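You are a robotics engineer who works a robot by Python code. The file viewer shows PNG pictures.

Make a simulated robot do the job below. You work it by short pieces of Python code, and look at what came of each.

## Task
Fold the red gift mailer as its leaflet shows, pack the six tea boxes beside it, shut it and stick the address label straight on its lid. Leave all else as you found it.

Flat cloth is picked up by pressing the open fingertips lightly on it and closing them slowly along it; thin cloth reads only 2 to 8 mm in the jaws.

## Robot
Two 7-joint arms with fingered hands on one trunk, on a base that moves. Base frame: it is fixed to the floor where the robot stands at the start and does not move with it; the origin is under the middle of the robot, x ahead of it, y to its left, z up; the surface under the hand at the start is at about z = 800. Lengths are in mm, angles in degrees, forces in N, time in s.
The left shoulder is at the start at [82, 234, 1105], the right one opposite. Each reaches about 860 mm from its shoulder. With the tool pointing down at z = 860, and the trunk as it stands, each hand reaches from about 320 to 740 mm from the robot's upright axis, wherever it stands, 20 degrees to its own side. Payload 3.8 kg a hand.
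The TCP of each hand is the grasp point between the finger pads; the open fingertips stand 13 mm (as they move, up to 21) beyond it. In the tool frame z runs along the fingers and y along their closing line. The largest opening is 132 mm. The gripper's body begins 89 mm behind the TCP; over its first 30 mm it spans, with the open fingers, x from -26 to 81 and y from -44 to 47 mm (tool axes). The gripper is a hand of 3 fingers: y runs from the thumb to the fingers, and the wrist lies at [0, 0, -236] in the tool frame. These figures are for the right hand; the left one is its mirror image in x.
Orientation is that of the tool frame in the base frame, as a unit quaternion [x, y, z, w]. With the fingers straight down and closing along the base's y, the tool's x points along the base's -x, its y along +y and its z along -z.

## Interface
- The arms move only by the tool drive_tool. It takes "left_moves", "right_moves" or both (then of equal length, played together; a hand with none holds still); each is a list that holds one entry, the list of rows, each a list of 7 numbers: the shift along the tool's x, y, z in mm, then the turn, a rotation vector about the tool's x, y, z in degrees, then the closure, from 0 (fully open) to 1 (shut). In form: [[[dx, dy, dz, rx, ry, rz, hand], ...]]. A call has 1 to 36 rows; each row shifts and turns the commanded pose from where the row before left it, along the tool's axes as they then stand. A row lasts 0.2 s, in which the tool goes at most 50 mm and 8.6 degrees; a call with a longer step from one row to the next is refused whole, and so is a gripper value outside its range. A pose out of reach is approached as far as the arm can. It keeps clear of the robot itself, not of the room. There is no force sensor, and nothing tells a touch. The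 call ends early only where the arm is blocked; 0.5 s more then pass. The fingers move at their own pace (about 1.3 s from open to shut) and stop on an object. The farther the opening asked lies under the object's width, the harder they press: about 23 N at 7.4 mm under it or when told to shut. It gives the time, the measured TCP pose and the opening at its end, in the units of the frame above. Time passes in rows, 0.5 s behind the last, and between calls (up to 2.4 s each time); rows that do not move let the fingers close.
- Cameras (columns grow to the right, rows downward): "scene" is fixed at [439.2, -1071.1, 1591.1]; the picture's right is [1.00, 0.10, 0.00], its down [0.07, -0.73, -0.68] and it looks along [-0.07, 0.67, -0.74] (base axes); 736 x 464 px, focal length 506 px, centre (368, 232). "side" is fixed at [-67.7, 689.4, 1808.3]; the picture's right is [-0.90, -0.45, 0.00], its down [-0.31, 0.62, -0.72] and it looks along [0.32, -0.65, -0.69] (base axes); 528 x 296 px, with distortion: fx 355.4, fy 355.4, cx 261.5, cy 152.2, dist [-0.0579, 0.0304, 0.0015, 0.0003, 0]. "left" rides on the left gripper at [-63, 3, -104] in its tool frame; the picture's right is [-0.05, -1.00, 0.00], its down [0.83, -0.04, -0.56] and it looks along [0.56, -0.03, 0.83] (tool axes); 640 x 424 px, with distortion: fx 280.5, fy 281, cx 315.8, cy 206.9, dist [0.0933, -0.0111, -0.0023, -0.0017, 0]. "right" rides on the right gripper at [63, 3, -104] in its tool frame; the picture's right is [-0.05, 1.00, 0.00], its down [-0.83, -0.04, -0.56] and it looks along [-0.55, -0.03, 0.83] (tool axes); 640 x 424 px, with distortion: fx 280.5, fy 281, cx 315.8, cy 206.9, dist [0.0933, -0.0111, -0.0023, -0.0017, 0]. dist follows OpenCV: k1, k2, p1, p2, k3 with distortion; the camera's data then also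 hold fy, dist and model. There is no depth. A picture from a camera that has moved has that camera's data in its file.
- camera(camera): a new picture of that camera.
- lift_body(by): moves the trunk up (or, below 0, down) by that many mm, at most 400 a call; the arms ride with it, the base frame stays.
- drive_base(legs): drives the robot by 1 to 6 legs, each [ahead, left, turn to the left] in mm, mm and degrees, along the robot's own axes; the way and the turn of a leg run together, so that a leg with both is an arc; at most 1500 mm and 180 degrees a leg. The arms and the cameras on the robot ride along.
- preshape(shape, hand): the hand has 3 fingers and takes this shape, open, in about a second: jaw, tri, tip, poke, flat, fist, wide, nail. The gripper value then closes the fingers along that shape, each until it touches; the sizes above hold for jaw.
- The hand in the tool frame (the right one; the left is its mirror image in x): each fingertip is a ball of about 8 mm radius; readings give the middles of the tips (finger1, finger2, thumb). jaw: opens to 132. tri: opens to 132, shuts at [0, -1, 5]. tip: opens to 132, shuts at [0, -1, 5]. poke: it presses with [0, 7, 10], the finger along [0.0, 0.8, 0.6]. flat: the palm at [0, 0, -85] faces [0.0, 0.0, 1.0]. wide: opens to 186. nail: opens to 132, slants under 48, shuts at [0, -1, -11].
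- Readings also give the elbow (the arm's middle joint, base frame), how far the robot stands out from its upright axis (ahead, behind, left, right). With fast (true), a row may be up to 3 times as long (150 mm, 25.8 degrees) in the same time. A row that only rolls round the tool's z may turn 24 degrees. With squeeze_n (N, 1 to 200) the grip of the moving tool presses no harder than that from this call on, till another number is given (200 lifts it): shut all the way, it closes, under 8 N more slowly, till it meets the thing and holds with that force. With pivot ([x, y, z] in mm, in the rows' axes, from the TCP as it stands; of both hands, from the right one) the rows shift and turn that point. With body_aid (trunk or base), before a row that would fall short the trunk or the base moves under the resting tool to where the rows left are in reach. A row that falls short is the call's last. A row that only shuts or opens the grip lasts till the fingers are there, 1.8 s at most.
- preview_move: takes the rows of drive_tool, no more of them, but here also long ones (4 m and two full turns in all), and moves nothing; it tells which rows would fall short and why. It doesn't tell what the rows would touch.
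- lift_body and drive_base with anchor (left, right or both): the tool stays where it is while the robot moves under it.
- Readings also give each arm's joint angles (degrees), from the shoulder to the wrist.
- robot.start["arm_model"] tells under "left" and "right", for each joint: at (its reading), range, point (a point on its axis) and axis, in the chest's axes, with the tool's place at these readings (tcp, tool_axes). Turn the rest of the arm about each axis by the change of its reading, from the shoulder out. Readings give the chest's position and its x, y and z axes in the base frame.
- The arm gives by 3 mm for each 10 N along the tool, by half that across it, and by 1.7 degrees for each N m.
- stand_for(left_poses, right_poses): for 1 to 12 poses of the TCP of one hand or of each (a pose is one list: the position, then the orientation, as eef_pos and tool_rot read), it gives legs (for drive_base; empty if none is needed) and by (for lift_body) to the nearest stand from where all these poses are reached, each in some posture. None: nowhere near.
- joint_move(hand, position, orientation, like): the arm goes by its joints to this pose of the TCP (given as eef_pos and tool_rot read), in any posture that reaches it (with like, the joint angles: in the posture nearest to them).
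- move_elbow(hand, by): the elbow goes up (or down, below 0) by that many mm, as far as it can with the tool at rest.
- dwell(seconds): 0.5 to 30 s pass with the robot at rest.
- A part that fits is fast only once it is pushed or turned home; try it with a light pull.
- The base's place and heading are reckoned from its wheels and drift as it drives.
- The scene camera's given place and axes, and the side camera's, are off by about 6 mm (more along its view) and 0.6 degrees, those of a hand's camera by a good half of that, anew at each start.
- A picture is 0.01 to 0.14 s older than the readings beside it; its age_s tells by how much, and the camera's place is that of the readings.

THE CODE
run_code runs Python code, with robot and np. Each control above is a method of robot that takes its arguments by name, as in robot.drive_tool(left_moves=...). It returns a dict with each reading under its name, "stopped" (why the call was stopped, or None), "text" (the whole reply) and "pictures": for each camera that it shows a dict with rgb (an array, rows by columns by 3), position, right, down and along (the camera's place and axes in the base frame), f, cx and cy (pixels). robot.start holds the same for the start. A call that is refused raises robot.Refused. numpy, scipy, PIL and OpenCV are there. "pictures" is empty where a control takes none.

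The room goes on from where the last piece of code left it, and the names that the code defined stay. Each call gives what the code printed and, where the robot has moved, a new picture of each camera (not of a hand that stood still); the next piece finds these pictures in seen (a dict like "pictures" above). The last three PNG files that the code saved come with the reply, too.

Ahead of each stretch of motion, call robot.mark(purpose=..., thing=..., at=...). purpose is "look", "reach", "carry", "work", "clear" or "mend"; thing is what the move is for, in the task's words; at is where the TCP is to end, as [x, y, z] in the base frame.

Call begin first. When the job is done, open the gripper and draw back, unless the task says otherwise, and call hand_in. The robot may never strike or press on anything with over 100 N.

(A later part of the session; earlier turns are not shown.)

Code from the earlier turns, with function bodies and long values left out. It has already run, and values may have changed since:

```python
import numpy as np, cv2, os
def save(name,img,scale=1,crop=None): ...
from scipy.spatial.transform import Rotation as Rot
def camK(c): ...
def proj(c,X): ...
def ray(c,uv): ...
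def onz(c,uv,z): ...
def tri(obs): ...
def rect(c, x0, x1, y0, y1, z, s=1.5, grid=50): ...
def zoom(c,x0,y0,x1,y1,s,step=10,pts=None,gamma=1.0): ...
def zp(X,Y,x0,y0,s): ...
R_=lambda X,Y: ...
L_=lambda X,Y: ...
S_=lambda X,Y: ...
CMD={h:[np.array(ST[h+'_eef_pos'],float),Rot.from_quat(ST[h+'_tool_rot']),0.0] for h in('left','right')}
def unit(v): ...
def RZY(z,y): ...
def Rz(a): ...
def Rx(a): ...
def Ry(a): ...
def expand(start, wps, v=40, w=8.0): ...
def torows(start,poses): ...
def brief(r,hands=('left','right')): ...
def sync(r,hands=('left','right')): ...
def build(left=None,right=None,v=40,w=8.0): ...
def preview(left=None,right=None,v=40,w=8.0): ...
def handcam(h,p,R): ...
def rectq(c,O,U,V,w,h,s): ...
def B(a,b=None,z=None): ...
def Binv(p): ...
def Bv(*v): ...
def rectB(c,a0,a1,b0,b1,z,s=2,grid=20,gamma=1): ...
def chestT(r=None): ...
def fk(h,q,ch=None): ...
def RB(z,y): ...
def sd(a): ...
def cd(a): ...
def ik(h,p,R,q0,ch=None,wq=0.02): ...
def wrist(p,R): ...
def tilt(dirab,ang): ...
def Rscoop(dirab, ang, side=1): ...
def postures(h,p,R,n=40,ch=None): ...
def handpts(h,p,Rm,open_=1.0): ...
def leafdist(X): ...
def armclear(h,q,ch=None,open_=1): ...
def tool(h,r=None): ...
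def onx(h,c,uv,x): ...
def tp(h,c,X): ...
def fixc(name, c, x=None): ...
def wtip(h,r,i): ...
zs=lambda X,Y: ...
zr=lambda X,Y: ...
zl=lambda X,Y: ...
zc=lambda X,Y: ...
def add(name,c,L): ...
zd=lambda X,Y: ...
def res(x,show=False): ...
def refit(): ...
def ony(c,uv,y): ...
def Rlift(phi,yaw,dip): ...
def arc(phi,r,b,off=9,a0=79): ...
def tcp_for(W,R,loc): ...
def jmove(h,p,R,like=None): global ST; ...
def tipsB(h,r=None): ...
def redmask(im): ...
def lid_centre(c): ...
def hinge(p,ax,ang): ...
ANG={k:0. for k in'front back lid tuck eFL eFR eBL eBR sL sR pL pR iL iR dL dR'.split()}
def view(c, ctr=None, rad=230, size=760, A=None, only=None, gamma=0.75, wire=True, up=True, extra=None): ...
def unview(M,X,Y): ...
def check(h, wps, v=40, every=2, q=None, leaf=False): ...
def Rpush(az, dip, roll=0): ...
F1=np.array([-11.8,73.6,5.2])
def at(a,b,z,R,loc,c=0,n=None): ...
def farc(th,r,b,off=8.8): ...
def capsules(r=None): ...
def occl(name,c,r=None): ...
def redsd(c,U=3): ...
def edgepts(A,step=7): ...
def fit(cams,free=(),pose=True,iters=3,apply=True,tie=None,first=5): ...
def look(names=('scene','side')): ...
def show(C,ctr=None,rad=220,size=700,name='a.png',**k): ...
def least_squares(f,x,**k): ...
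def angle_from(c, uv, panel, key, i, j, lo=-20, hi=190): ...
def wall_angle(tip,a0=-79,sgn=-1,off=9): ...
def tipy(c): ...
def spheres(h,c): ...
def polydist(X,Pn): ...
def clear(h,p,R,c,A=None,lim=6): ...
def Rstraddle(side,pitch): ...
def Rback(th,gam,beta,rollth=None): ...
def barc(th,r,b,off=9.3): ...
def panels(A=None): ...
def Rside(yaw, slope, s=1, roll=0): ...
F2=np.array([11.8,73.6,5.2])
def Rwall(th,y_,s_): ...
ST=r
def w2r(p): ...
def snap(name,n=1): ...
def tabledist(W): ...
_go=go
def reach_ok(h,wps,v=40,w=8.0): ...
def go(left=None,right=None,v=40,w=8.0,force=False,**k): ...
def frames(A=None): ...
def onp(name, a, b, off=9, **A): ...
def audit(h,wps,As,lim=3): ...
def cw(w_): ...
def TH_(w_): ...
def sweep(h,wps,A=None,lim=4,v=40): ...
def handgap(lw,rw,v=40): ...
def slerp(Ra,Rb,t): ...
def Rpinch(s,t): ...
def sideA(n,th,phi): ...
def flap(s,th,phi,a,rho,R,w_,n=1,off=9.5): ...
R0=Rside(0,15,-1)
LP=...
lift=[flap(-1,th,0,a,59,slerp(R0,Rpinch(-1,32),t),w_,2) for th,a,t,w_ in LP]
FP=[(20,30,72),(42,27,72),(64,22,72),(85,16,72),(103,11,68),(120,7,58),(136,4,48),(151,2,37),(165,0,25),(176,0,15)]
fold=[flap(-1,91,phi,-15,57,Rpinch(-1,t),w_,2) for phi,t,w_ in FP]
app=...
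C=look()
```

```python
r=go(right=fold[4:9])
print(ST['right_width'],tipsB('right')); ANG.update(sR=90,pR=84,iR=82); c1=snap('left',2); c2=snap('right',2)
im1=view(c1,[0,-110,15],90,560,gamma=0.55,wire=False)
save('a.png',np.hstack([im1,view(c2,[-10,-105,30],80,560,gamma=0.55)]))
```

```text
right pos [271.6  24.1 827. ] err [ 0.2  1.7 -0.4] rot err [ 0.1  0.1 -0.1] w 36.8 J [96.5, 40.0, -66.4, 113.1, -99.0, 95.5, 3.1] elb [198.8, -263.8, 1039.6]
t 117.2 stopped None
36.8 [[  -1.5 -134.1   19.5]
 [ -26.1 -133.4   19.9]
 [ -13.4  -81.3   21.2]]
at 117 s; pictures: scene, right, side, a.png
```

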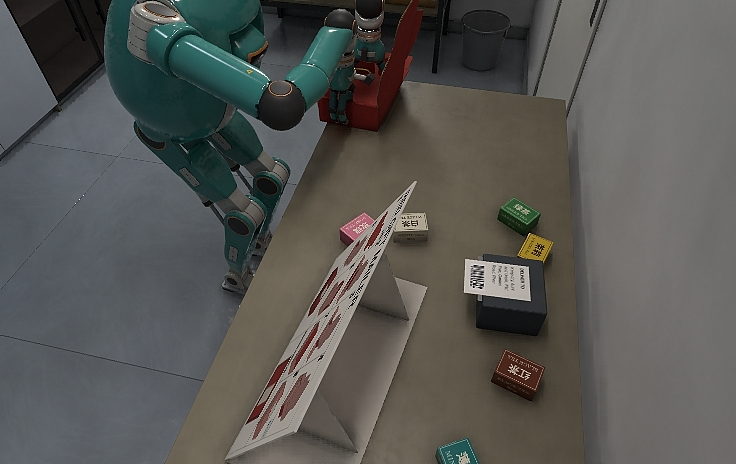

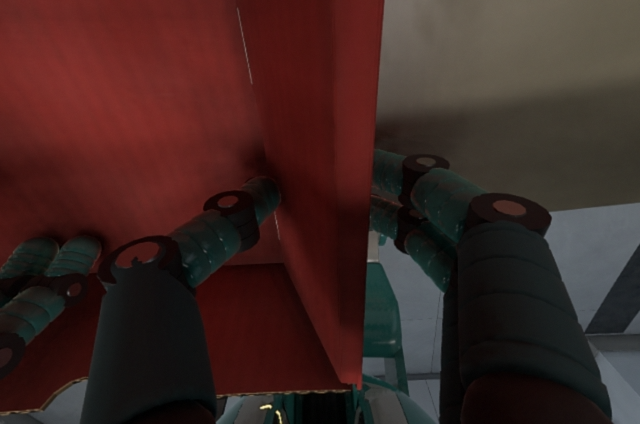

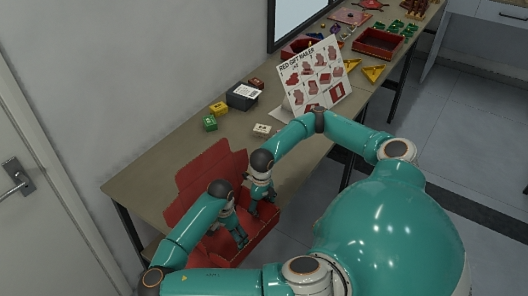

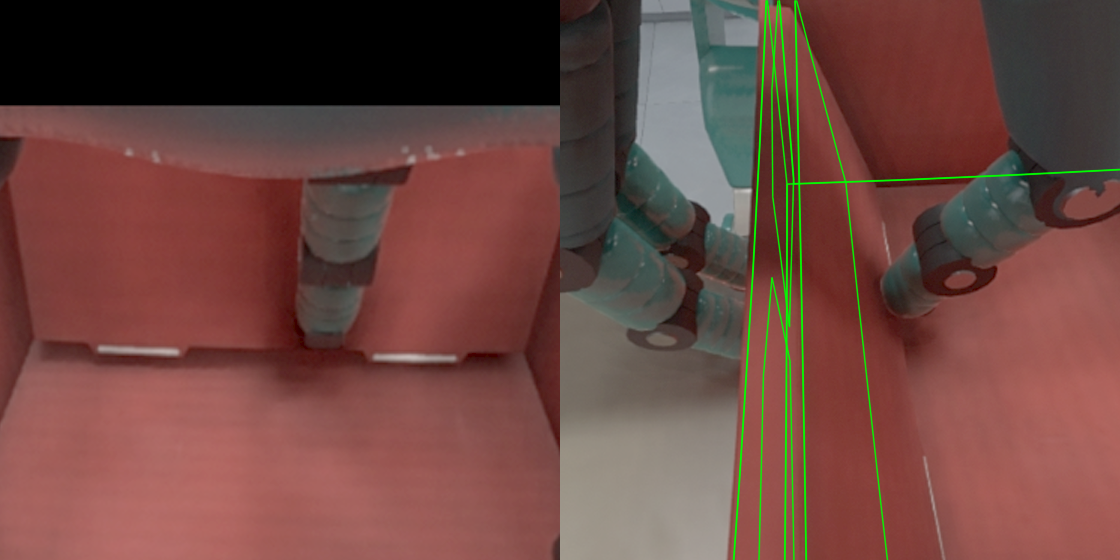

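```python
Rv=Rpinch(-1,0)
r=go(right=[(B(-15,-114,24),Rv,cw(12),2),(None,None,cw(12),1)])
print(ST['right_width'],ST['right_fingertips'],tipsB('right')); c1=snap('left',2); c2=snap('right',2)
im1=view(c1,[0,-110,15],90,560,gamma=0.55,wire=False)
save('a.png',np.hstack([im1,view(c2,[-10,-105,30],80,560,gamma=0.55,wire=False)]))
```

```text
right pos [269.7  21.4 827.7] err [0.4 1.4 1.7] rot err [ 0.2 -0.   0.1] w 24.7 J [96.2, 40.5, -66.4, 113.7, -99.2, 95.3, 3.2] elb [195.4, -266.1, 1040.9]
t 118.7 stopped None
24.7 [[11.4, 16.5, 4.9], [-12.9, 17.2, 3.5], [-0.5, -21.1, 3.0]] [[  -3.5 -129.    20.7]
 [ -27.8 -129.7   22.1]
 [ -15.5  -91.4   22.8]]
at 119 s; pictures: scene, right, side, a.png
```

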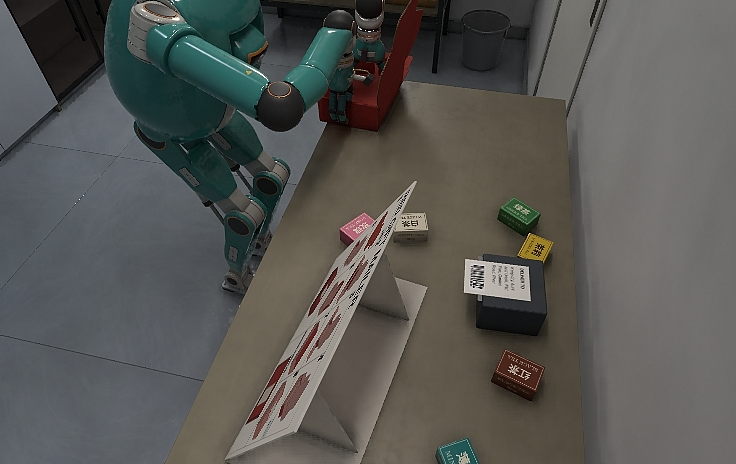

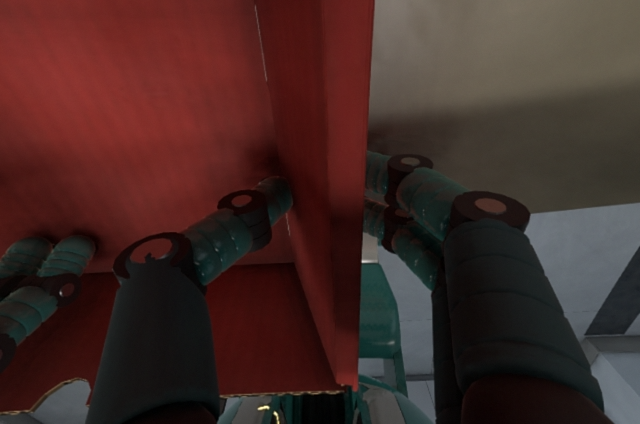

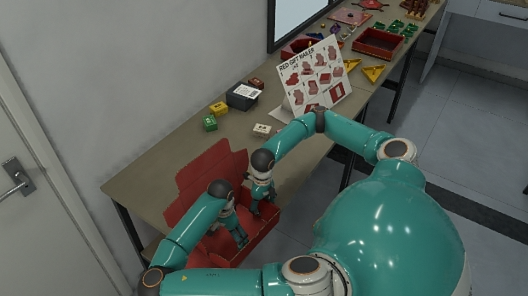

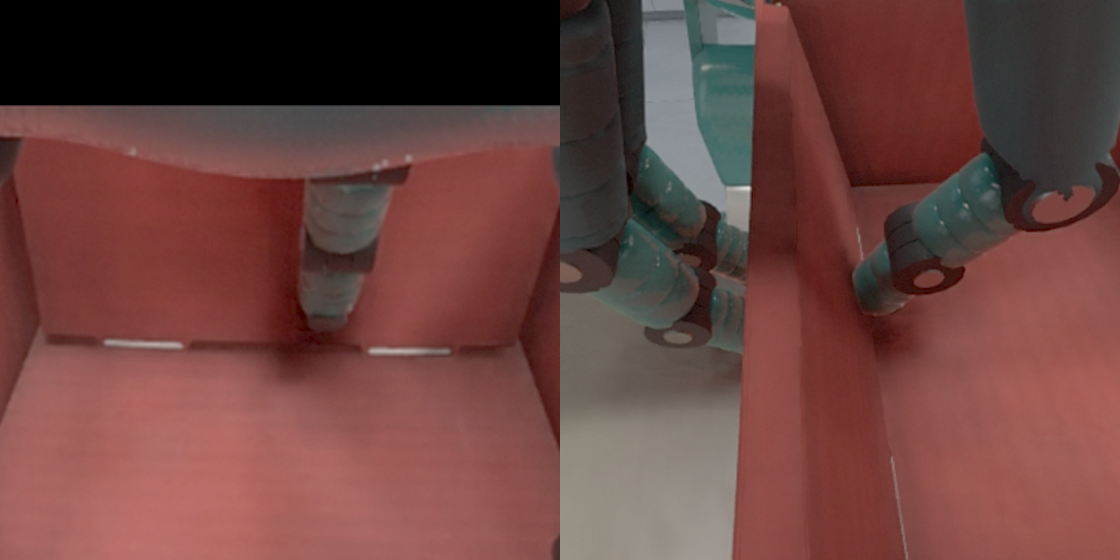

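```python
r=go(right=[(B(-15,-119,24),Rv,1,2),(None,None,1,1)])
r=go(right=[(None,None,1,1)],quiet=True)
print(ST['right_width'],ST['right_fingertips'],tipsB('right')); c1=snap('left',2); c2=snap('right',2)
im1=view(c1,[0,-110,15],90,560,gamma=0.55,wire=False)
save('a.png',np.hstack([im1,view(c2,[-10,-105,30],80,560,gamma=0.55,wire=False)]))
```

```text
right pos [268.6  17.9 827.7] err [0.3 2.8 1.7] rot err [ 0.6 -0.1  0.2] w 23.2 J [95.9, 41.1, -66.2, 114.3, -99.2, 95.0, 3.0] elb [191.7, -272.1, 1038.8]
t 119.8 stopped None
19.9 [[11.9, 11.9, 2.6], [-13.0, 12.5, 3.4], [0.0, -16.6, 2.6]] [[  -3.7 -129.4   22.1]
 [ -28.6 -130.1   21.4]
 [ -15.7 -101.    22.2]]
at 121 s; pictures: scene, right, side, a.png
```

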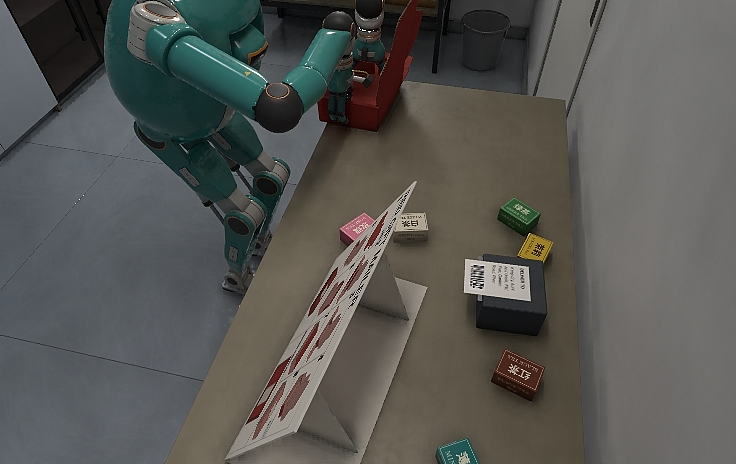

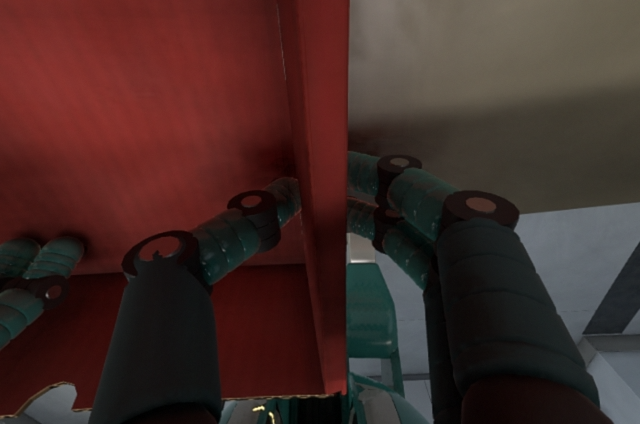

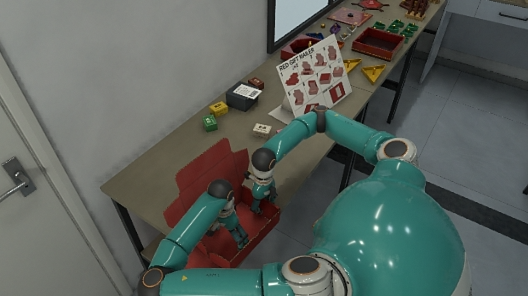

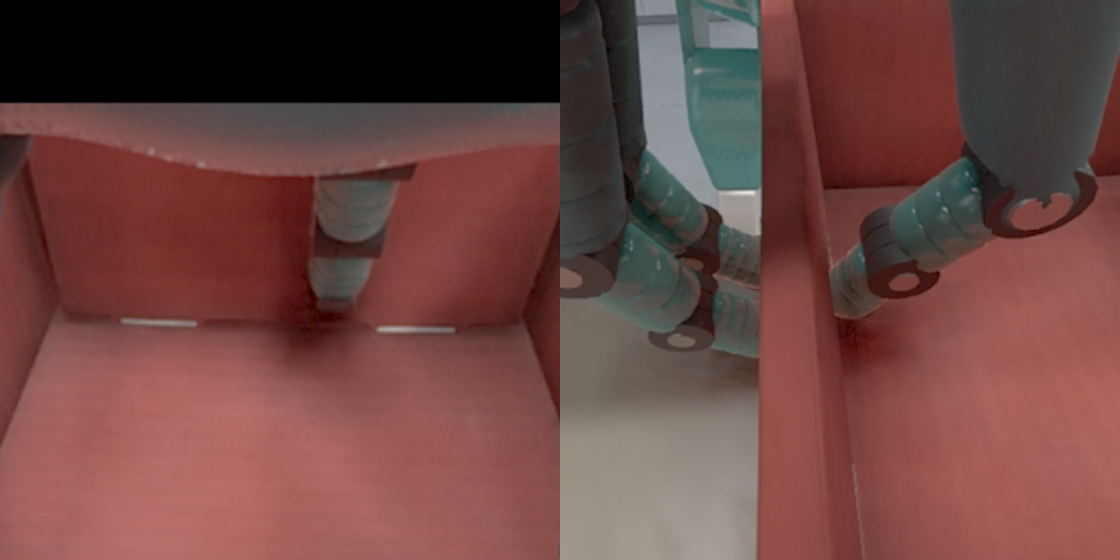

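```python
print(Binv(ST['left_eef_pos'])-Binv(CMD['left'][0]))
r=go(right=[(B(-15,-120,24),Rv,1,1),(B(-15,-125,28),Rv,1,3)],left=[(CMD['left'][0]-[0,0,3],None,None,1)])
print(ST['right_width'],ST['right_fingertips'],tipsB('right')); c1=snap('left',2); c2=snap('right',2)
C=look(); fit(C,['back','front'])
im1=view(c1,[0,-110,15],90,560,gamma=0.55,wire=False)
save('a.png',np.hstack([im1,view(c2,[-10,-105,30],80,560,gamma=0.55,wire=False)]))
```

```text
[ 1.95818543 -0.84140994  8.1       ]
left pos [317.6 160.3 816.6] err [ 0.4 -1.4 10.6] rot err [ 0.8  1.7 -0.2] w 92.5 J [89.6, 59.8, -64.4, 119.6, -96.8, 87.4, 78.3] elb [299.2, 471.8, 1054.3]
right pos [266.6  13.  827.2] err [-0.4  3.8 -2.8] rot err [0.3 0.2 0.2] w 11.8 J [95.6, 42.1, -66.1, 115.0, -98.8, 95.2, 2.8] elb [189.7, -277.6, 1040.3]
t 122.6 stopped None
11.8 [[12.1, 7.4, 5.0], [-11.9, 7.9, 3.2], [0.7, -12.6, 2.4]] [[  -4.1 -128.7   20.1]
 [ -28.1 -129.3   22. ]
 [ -15.5 -108.8   22.8]]
pose [307.2 126.7 -12.8] shift [-1.2 -1.4 -0.4] {'back': (np.float64(86.8), np.float64(0.1)), 'front': (np.float64(83.5), np.float64(1.3))} n {'scene': 213, 'side': 155} med 1.38
at 123 s; pictures: scene, right, side, a.png
```

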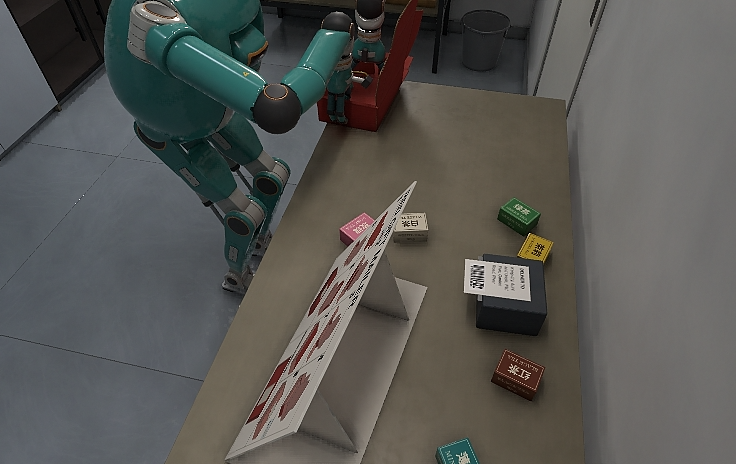

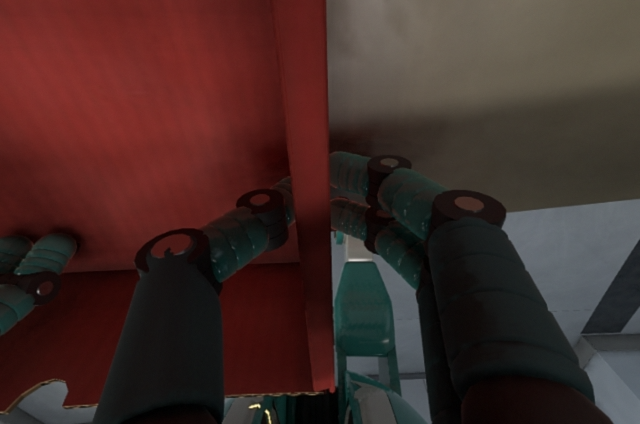

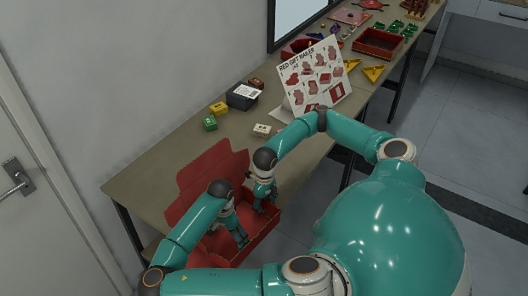

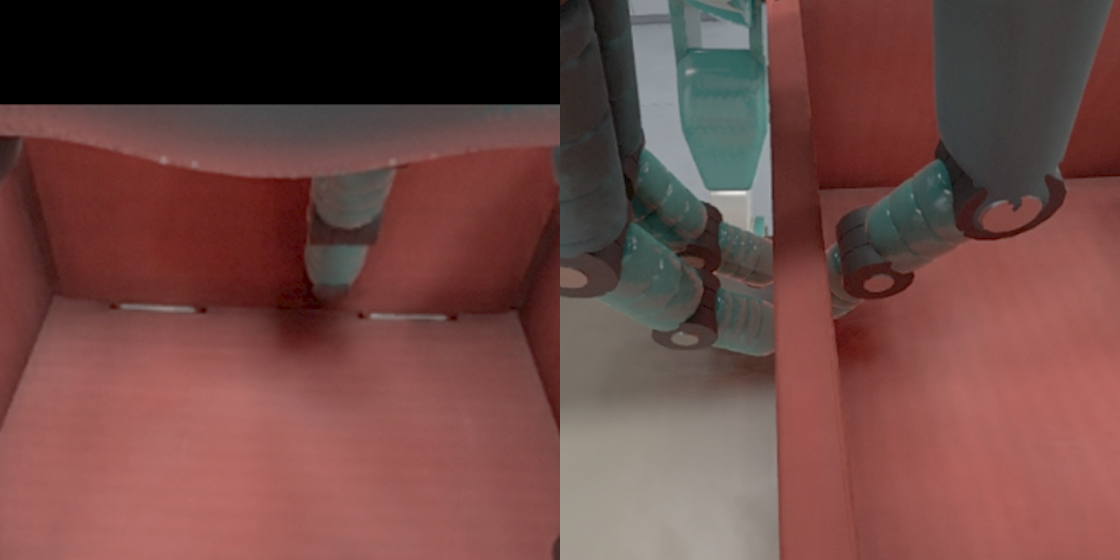

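```python
import inspect
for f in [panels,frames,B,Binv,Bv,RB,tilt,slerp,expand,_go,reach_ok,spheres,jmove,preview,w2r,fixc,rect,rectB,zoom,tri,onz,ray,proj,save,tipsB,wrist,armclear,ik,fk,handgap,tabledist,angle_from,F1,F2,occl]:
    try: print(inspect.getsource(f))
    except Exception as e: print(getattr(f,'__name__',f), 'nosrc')
C=look(('scene','side','left','right'))
save('a.png',np.hstack([C['left']['rgb'],C['right']['rgb']]))
save('b.png',cv2.resize(C['scene']['rgb'],None,fx=2,fy=2,interpolation=cv2.INTER_CUBIC))
save('c.png',cv2.resize(C['side']['rgb'],None,fx=2.5,fy=2.5,interpolation=cv2.INTER_CUBIC))
```

```text
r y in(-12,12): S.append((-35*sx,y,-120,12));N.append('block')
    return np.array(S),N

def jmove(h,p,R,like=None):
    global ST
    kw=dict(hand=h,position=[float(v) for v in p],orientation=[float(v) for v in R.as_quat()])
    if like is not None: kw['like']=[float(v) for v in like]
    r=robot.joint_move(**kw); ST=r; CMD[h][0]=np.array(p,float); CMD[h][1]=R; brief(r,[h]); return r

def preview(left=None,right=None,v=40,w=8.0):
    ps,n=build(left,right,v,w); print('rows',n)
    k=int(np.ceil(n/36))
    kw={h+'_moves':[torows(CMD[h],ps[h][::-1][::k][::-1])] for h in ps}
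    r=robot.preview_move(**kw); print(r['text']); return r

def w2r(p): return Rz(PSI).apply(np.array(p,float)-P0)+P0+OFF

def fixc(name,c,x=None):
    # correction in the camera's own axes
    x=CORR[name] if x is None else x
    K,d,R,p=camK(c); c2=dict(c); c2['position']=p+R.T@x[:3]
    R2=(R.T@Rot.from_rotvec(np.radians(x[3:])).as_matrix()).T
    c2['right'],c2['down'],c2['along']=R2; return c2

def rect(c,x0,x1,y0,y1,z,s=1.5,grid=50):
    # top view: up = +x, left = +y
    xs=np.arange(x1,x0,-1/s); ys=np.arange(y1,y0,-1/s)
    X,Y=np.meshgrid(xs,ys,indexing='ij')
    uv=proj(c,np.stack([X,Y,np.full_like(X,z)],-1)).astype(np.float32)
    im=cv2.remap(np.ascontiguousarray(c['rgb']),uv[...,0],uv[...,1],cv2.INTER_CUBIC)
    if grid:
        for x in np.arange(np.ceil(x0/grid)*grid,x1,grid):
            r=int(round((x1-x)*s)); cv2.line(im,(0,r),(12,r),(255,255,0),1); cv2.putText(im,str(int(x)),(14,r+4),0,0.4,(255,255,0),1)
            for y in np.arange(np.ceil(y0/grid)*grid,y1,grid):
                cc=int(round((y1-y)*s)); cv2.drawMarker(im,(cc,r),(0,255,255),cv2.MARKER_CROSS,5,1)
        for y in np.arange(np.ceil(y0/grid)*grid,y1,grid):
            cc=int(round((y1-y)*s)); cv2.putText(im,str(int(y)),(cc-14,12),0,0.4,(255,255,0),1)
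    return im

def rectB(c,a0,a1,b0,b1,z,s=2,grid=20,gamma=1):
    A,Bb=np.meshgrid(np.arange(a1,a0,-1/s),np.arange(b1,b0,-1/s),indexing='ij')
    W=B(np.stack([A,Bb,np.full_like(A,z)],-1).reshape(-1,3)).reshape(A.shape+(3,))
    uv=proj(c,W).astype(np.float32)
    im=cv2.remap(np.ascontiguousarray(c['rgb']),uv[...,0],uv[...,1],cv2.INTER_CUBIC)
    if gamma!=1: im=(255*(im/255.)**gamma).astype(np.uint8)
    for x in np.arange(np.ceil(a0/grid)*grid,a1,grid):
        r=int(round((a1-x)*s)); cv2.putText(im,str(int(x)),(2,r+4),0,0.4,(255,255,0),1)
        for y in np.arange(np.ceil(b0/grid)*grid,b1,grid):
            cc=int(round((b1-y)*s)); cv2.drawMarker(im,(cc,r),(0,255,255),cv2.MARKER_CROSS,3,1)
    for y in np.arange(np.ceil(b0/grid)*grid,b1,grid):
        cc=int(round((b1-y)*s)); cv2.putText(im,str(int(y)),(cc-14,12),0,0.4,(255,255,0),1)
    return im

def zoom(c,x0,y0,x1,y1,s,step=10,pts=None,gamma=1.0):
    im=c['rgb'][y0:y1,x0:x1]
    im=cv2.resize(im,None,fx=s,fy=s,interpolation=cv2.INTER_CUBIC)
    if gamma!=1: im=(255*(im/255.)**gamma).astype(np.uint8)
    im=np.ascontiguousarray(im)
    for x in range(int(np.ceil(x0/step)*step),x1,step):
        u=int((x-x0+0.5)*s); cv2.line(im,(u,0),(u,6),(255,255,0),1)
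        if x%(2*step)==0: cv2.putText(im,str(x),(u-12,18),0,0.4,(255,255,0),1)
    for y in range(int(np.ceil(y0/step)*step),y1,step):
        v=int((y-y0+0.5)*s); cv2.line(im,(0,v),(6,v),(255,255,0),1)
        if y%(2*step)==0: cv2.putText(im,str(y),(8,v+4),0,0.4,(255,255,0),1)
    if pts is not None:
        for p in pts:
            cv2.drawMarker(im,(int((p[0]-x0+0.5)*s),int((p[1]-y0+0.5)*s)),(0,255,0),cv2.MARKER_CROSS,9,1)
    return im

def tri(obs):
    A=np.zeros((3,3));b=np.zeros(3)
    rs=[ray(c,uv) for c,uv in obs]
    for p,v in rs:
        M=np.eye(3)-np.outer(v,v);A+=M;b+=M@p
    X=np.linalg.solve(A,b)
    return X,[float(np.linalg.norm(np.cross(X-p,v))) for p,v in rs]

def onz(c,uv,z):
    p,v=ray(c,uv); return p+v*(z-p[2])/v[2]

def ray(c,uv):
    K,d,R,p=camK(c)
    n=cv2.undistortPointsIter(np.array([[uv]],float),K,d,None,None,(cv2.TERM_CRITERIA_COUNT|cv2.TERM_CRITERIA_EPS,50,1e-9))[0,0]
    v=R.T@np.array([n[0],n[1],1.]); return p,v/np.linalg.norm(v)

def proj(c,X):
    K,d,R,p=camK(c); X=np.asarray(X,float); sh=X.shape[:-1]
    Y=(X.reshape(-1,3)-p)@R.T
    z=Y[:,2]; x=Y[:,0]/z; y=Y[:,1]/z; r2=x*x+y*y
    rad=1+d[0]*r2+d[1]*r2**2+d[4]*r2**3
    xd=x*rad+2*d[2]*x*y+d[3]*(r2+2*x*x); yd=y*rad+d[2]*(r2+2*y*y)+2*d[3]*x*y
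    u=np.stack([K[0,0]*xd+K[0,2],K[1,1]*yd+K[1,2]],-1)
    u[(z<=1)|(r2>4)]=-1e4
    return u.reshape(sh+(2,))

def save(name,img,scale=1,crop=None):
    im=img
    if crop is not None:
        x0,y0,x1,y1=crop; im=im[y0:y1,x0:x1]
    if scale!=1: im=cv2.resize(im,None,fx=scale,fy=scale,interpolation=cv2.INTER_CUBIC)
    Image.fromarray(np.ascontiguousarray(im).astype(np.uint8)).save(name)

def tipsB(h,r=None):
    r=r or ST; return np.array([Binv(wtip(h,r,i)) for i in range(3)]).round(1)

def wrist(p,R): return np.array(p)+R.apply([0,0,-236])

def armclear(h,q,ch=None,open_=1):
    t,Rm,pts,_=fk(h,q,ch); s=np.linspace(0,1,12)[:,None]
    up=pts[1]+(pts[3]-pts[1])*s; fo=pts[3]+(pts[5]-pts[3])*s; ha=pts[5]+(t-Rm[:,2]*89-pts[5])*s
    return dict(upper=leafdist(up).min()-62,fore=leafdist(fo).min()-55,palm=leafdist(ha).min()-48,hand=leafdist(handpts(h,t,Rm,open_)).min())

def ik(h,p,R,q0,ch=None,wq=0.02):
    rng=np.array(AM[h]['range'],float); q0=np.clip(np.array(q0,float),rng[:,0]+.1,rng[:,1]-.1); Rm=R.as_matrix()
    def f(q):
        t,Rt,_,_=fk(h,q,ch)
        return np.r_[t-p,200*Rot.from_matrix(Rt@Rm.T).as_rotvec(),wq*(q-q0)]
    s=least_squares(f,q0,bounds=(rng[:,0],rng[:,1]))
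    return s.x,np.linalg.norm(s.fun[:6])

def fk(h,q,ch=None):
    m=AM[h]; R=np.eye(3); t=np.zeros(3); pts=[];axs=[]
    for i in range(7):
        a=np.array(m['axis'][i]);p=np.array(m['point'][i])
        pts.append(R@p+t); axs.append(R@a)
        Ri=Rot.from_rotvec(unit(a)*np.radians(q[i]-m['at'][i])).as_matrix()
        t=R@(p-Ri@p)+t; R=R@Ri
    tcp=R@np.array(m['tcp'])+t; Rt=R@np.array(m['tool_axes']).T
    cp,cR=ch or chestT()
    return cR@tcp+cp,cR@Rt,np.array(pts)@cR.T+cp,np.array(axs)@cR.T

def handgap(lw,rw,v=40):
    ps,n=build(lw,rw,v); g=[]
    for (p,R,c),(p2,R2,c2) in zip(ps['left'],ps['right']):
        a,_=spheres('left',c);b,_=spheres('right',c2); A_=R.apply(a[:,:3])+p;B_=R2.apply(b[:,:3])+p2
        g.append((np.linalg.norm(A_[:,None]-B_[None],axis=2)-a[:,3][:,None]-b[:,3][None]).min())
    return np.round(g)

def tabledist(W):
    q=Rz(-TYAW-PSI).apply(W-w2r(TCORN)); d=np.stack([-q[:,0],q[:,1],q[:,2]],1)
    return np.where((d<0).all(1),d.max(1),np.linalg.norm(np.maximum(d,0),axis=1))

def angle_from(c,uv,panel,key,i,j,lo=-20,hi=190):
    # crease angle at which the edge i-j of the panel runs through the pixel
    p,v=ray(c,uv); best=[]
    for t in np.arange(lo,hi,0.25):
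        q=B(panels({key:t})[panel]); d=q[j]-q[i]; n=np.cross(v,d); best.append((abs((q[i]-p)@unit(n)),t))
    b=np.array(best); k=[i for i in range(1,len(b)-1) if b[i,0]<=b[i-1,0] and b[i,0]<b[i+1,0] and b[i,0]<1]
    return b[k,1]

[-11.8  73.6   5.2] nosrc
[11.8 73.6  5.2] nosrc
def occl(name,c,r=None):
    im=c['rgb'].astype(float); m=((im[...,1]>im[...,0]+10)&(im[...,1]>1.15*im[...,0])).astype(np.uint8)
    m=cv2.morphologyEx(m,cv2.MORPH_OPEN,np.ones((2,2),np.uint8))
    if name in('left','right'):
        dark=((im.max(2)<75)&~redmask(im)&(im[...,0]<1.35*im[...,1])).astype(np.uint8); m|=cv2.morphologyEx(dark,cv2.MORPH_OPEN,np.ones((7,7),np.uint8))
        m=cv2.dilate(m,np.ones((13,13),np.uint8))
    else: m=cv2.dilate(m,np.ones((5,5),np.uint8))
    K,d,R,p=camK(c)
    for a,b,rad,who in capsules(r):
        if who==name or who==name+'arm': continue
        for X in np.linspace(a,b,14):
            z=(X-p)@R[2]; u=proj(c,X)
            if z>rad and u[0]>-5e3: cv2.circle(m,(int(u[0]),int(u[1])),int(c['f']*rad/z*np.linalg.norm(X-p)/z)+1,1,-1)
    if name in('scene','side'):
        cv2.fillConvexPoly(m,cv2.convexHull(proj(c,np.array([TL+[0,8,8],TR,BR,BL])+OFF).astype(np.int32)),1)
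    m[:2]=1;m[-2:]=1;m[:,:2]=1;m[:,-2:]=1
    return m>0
at 123 s; pictures: a.png, b.png, c.png
```

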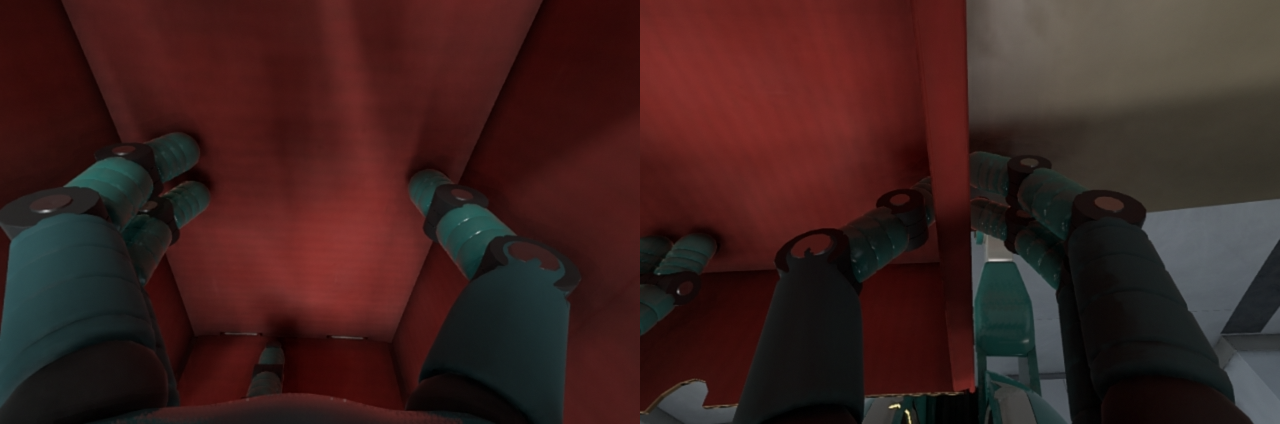

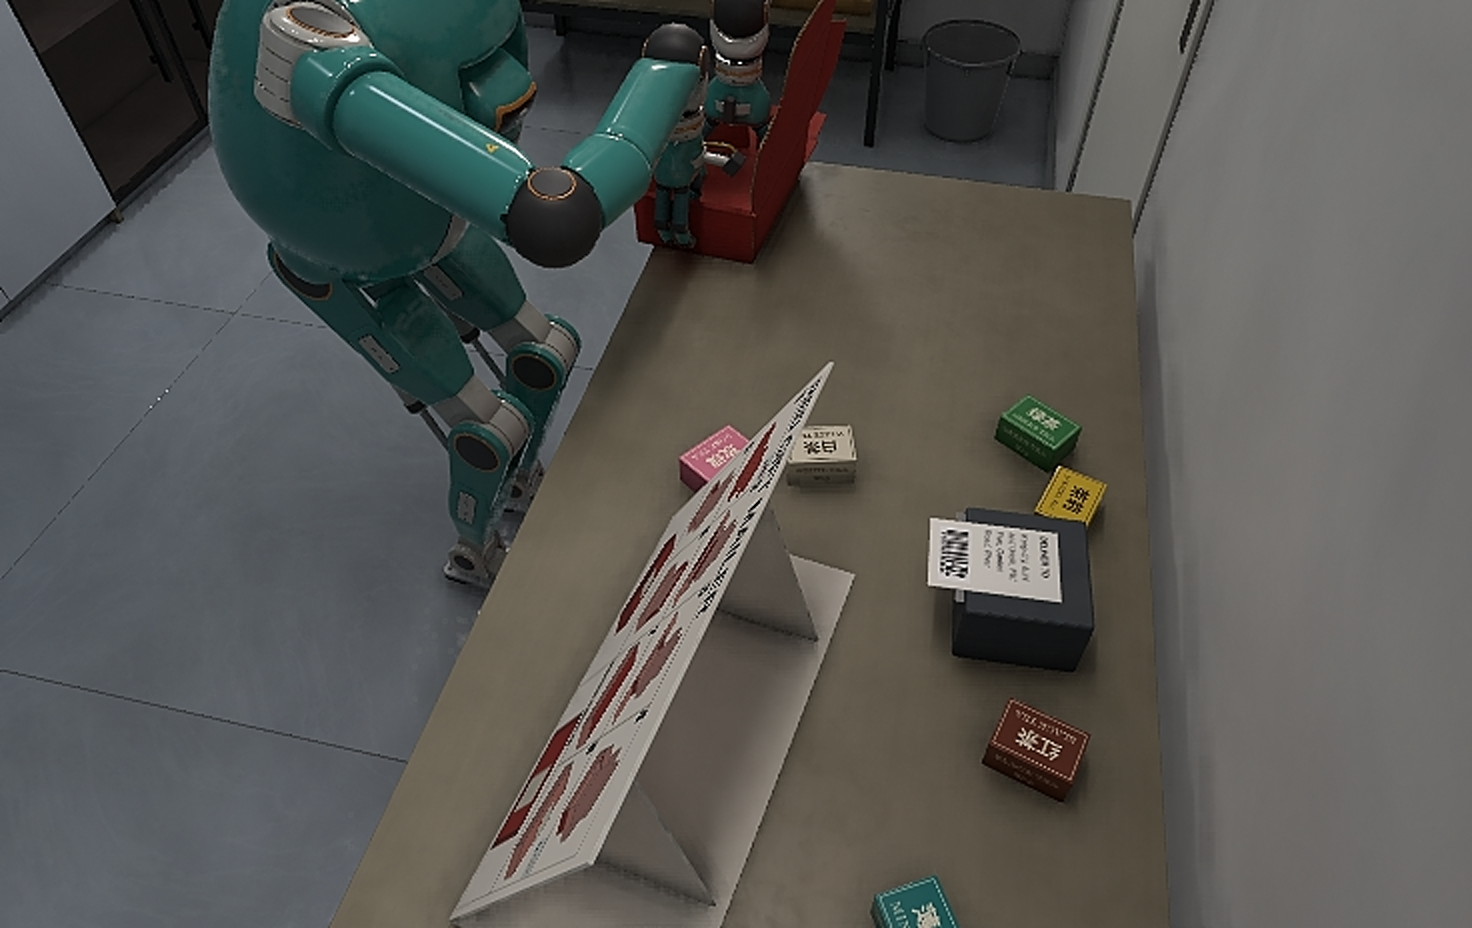

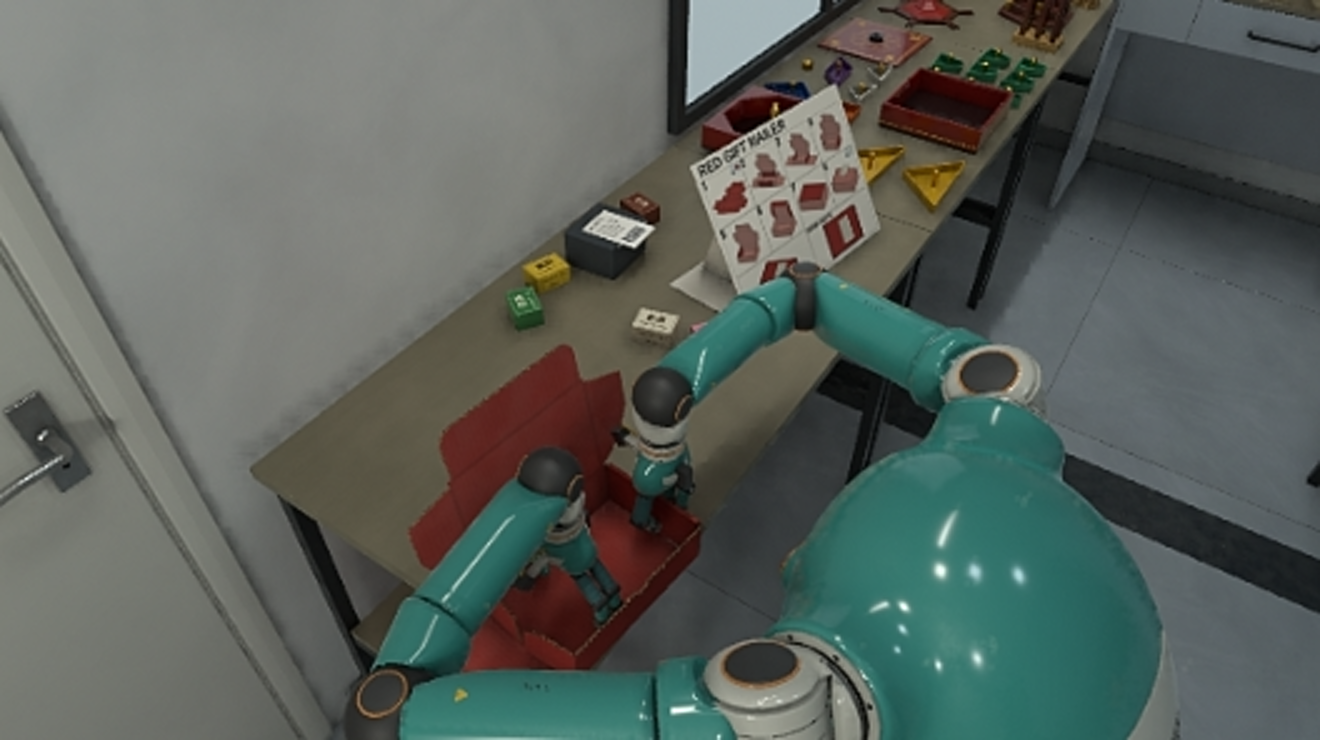

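```python
c=snap('left',6)
save('a.png',zoom(c,180,300,420,400,6,gamma=0.6))
c=snap('right',6)
save('b.png',zoom(c,200,0,420,424,2.4,gamma=0.6))
```

```text
at 123 s; pictures: a.png, b.png
```

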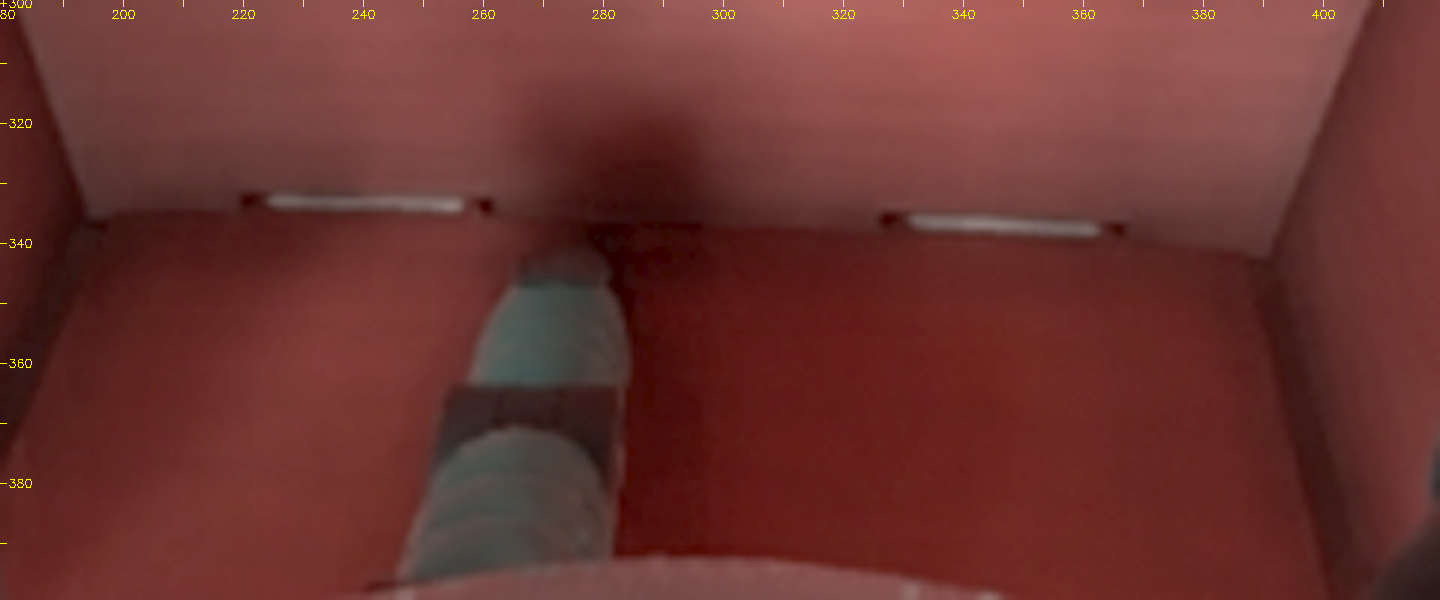

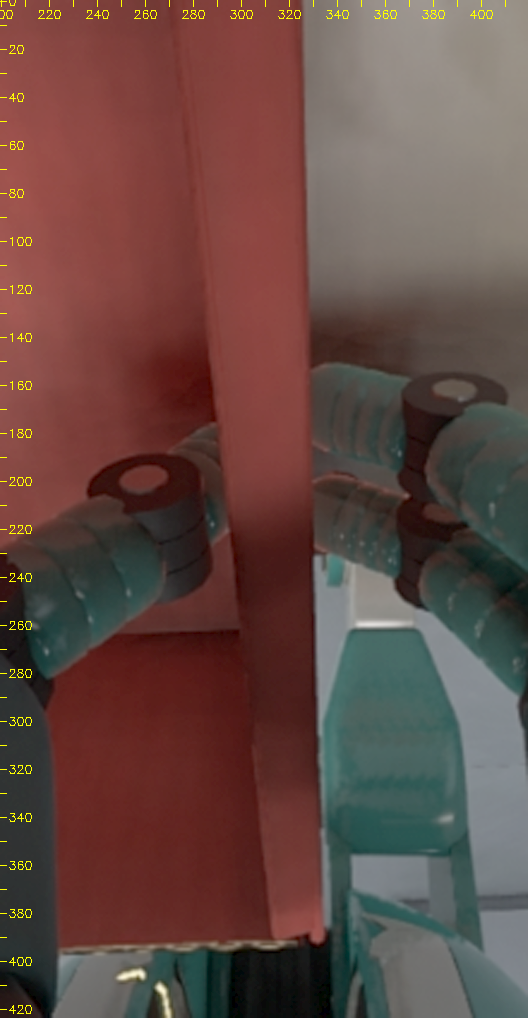

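```python
RP=Rpinch(-1,0)
robot.mark(purpose='clear',thing='right side wall of the mailer',at=[float(v) for v in B(-15,-119,34)])
r=go(right=[(B(-15,-120,25),RP,1,1),(B(-15,-119,26),RP,cw(24),2),(B(-15,-119,34),RP,cw(50),2)])
c=snap('left',6)
save('a.png',zoom(c,180,300,420,400,6,gamma=0.6))
```

```text
right pos [267.5  14.1 835.8] err [ 1.2  0.1 -0.2] rot err [-0.3 -0.4  0. ] w 50.0 J [97.5, 41.9, -66.5, 115.1, -97.9, 95.5, 4.1] elb [195.5, -274.4, 1049.3]
t 125.2 stopped None
at 125 s; pictures: scene, right, side, a.png
```

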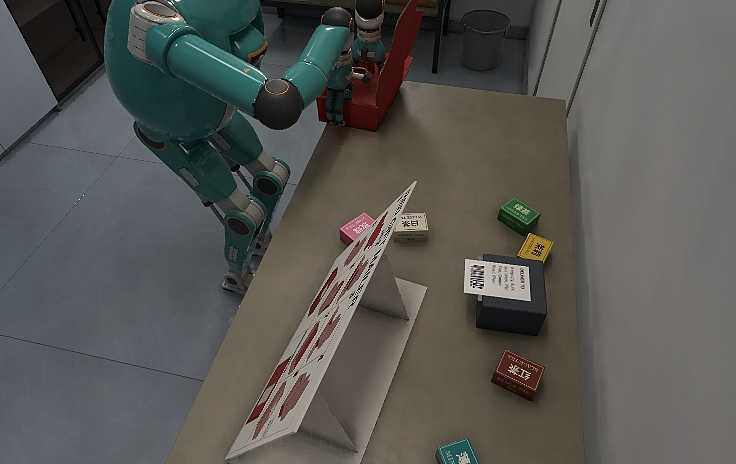

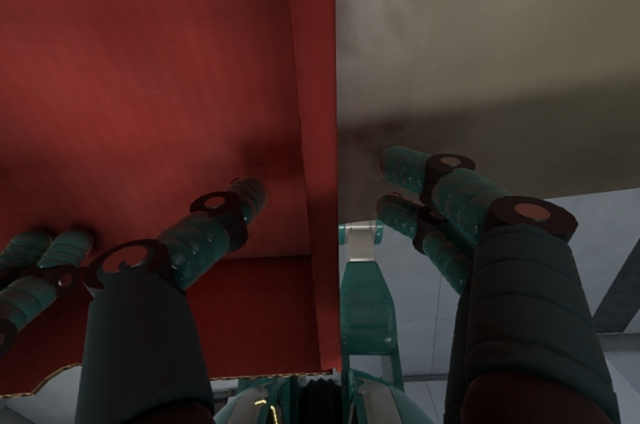

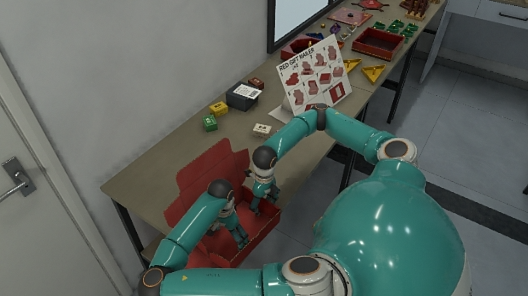

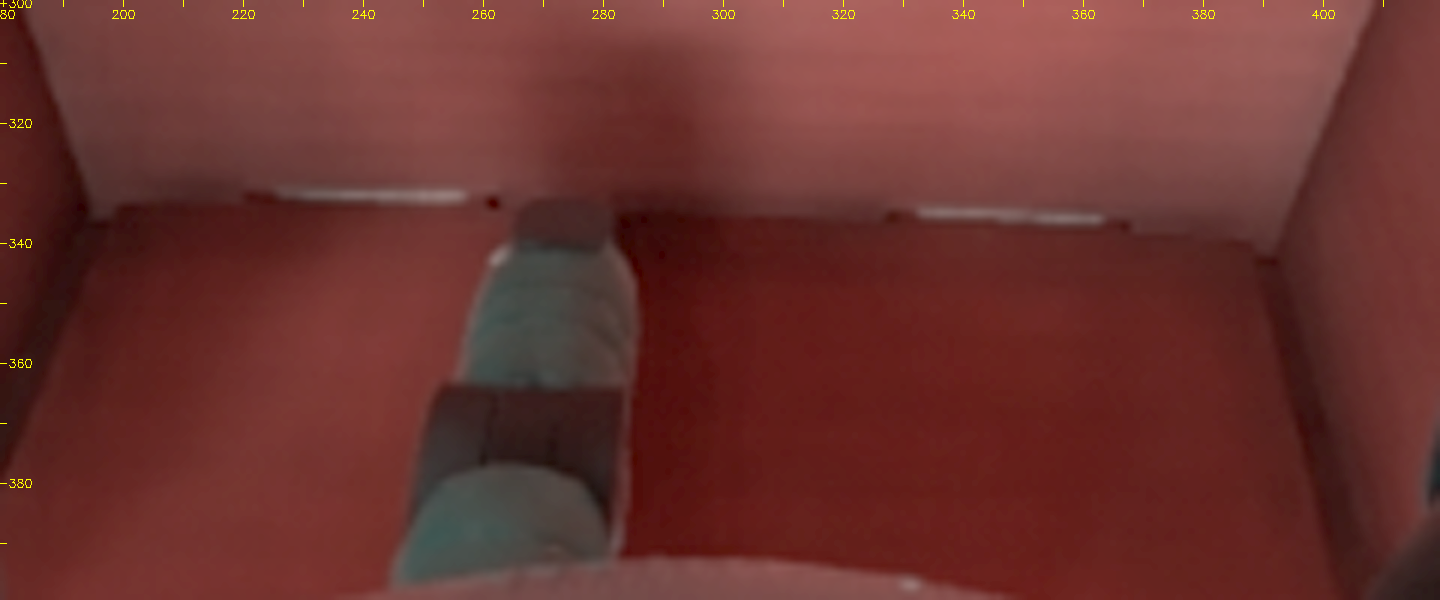

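```python
ANG.update(sR=90,pR=90,iR=90)
T0=66
Rl=Rpinch(1,T0)
RH=CMD['left'][1]
W0=60
# left: out of the box, round the flap's edge, thumb under it
under=flap(1,0,0,-15,56,Rl,W0,2,off=17)
out_=flap(1,0,0,-15,92,Rl,W0,2,off=8)
abv=flap(1,0,0,-15,90,slerp(RH,Rl,.86),W0,3,off=-38)
L1=[(B(-3,34,50),RH,cw(80),2),(B(-10,48,100),slerp(RH,Rl,.1),cw(70),2),(B(-18,130,112),slerp(RH,Rl,.35),cw(W0),4),(B(-18,235,80),slerp(RH,Rl,.62),cw(W0),4),abv,out_,under]
for w_ in L1: print(Binv(w_[0]).round())
check('left',L1)
sweep('left',L1,lim=8)
R1=[(B(-15,-119,60),RP,cw(50),2),(B(-15,-115,95),RP,cw(50),2),(B(-15,-80,102),RP,cw(56),2),(B(-12,-48,85),RP,cw(64),2),(B(-8,-38,30),RP,cw(64),3),(B(-8,-38,14),RP,cw(64),2),(B(-8,-38,4),RP,cw(64),2)]
check('right',R1,leaf=True)
sweep('right',R1,lim=8)
print(handgap(L1,R1))
```

```text
[-3. 34. 50.]
[-10.  48. 100.]
[-18. 130. 112.]
[-18. 235.  80.]
[-23. 315.   8.]
[-15. 315. -41.]
[-15. 279. -50.]
0 [ 90  61 -63 123 -97  88  80] err 0.0 elb [ 294  476 1060] wr [ 313  178 1065] 
2 [ 93  66 -58 127 -92  88  77] err 0.0 elb [ 287  494 1086] wr [ 302  197 1111] 
4 [ 89  78 -52 133 -88  80  63] err 0.0 elb [ 250  549 1108] wr [ 290  253 1133] 
6 [ 80  95 -49 136 -82  63  40] err 0.0 elb [ 181  606 1142] wr [ 287  327 1128] 
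8 [ 25  89   6 130 -78  66  12] err 0.0 elb [ 118  644 1071] wr [ 295  405 1106] 
10 [ 12  75  21 121 -73  73 -19] err 0.0 elb [  71  649 1002] wr [ 313  487 1069] 
12 [ 11  66  23 105 -67  83 -50] err 0.0 elb [ 54 636 954] wr [ 339  567 1010] 
14 [ 19  60  19  81 -64  98 -81] err 0.0 elb [ 76 613 922] wr [374 641 932] 
16 [  31   55   11   61  -67  108 -104] err 0.0 elb [122 577 899] wr [410 647 857] 
18 [  28   52   11   69  -67  104 -100] err 0.0 elb [108 572 884] wr [402 612 848] 
left 17 {'iL': 'thd 4'}
left 18 {'iL': 'thm -3'}
0 [ 99  42 -65 115 -96  96   4] err 0.0 elb [ 194 -275 1055] wr [ 266   14 1085] {'upper': 229, 'fore': 236, 'palm': 426, 'hand': 372}
2 [102  43 -63 115 -92  99   5] err 0.0 elb [ 198 -272 1072] wr [ 267   16 1116] {'upper': 236, 'fore': 243, 'palm': 435, 'hand': 378}
4 [105  40 -62 112 -90 100   6] err 0.0 elb [ 208 -253 1084] wr [ 271   35 1137] {'upper': 247, 'fore': 254, 'palm': 457, 'hand': 400}
6 [106  34 -64 107 -91 100   7] err 0.0 elb [ 219 -221 1083] wr [ 280   67 1132] {'upper': 262, 'fore': 269, 'palm': 486, 'hand': 430}
8 [105  30 -66 104 -95  97   6] err 0.0 elb [ 223 -204 1069] wr [ 287   85 1105] {'upper': 268, 'fore': 275, 'palm': 497, 'hand': 443}
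10 [102  29 -69 102 -99  95   5] err 0.0 elb [ 222 -199 1049] wr [ 291   91 1068] {'upper': 265, 'fore': 272, 'palm': 496, 'hand': 446}
12 [ 101   28  -70  101 -100   93    5] err 0.0 elb [ 220 -199 1040] wr [ 291   91 1052] {'upper': 263, 'fore': 270, 'palm': 493, 'hand': 445}
14 [ 100   28  -71  101 -101   93    4] err 0.0 elb [ 219 -199 1035] wr [ 291   91 1042] {'upper': 261, 'fore': 268, 'palm': 491, 'hand': 445}
right 11 {'base': 'f1tip 7'}
right 12 {'base': 'f1tip -1', 'table': 'f1tip 1'}
right 13 {'base': 'f1tip -6', 'table': 'f1tip -4'}
right 14 {'base': 'f1tip -7', 'table': 'f1tip -9'}
[ 70.  69.  78.  89.  98. 104. 102. 100. 119. 140. 163. 188. 212. 238.
 266. 269. 272. 255. 238.]
at 125 s; pictures: none, as the robot has not moved
```

```python
out_=flap(1,0,0,-15,90,Rl,W0,2,off=14)
under=flap(1,0,0,-15,57,Rl,W0,2,off=23)
L1=[(B(-3,34,50),RH,cw(80),2),(B(-8,48,97),slerp(RH,Rl,.1),cw(70),2),(B(-12,135,106),slerp(RH,Rl,.35),cw(W0),4),(B(-16,240,76),slerp(RH,Rl,.62),cw(W0),4),abv,out_]
sweep('left',L1+[under],lim=8)
R1=[(B(-15,-119,62),RP,cw(50),2),(B(-15,-115,95),RP,cw(50),2),(B(-15,-80,102),RP,cw(56),2),(B(-12,-46,85),RP,cw(64),2),(B(-8,-34,30),RP,cw(64),4),(B(-8,-34,14),RP,cw(64),2),(B(-8,-34,3),RP,cw(64),3)]
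print(handgap(L1,R1))
robot.mark(purpose='reach',thing='left side flap of the mailer',at=[float(v) for v in out_[0]])
r=go(left=L1,right=R1)
C=look(('left','right','side'))
show(C,[0,150,30],rad=260,size=640)
```

```text
left 5 {'eFL': 'f1tip 7'}
left 6 {'eFL': 'f1tip 6'}
left 18 {'iL': 'thm 2'}
[ 70.  69.  78.  89. 100. 108. 106. 105. 124. 144. 165. 187. 211. 236.
 262. 264. 267.]
left pos [361.9 434.8 753.7] err [ 0.3 -0.1 -1.3] rot err [-0.3 -0.1 -0.1] w 59.7 J [57.1, 83.1, -74.4, 61.3, -8.4, 85.6, -133.0] elb [183.3, 606.5, 1035.9]
right pos [292.7  98.  817.3] err [ 0.8  2.7 12.3] rot err [-0.6 -0.1  0.1] w 63.7 J [104.5, 28.0, -73.4, 100.1, -97.9, 91.1, 5.1] elb [227.4, -188.9, 1055.7]
t 129.9 stopped None
at 130 s; pictures: scene, right, left, side, a.png
```

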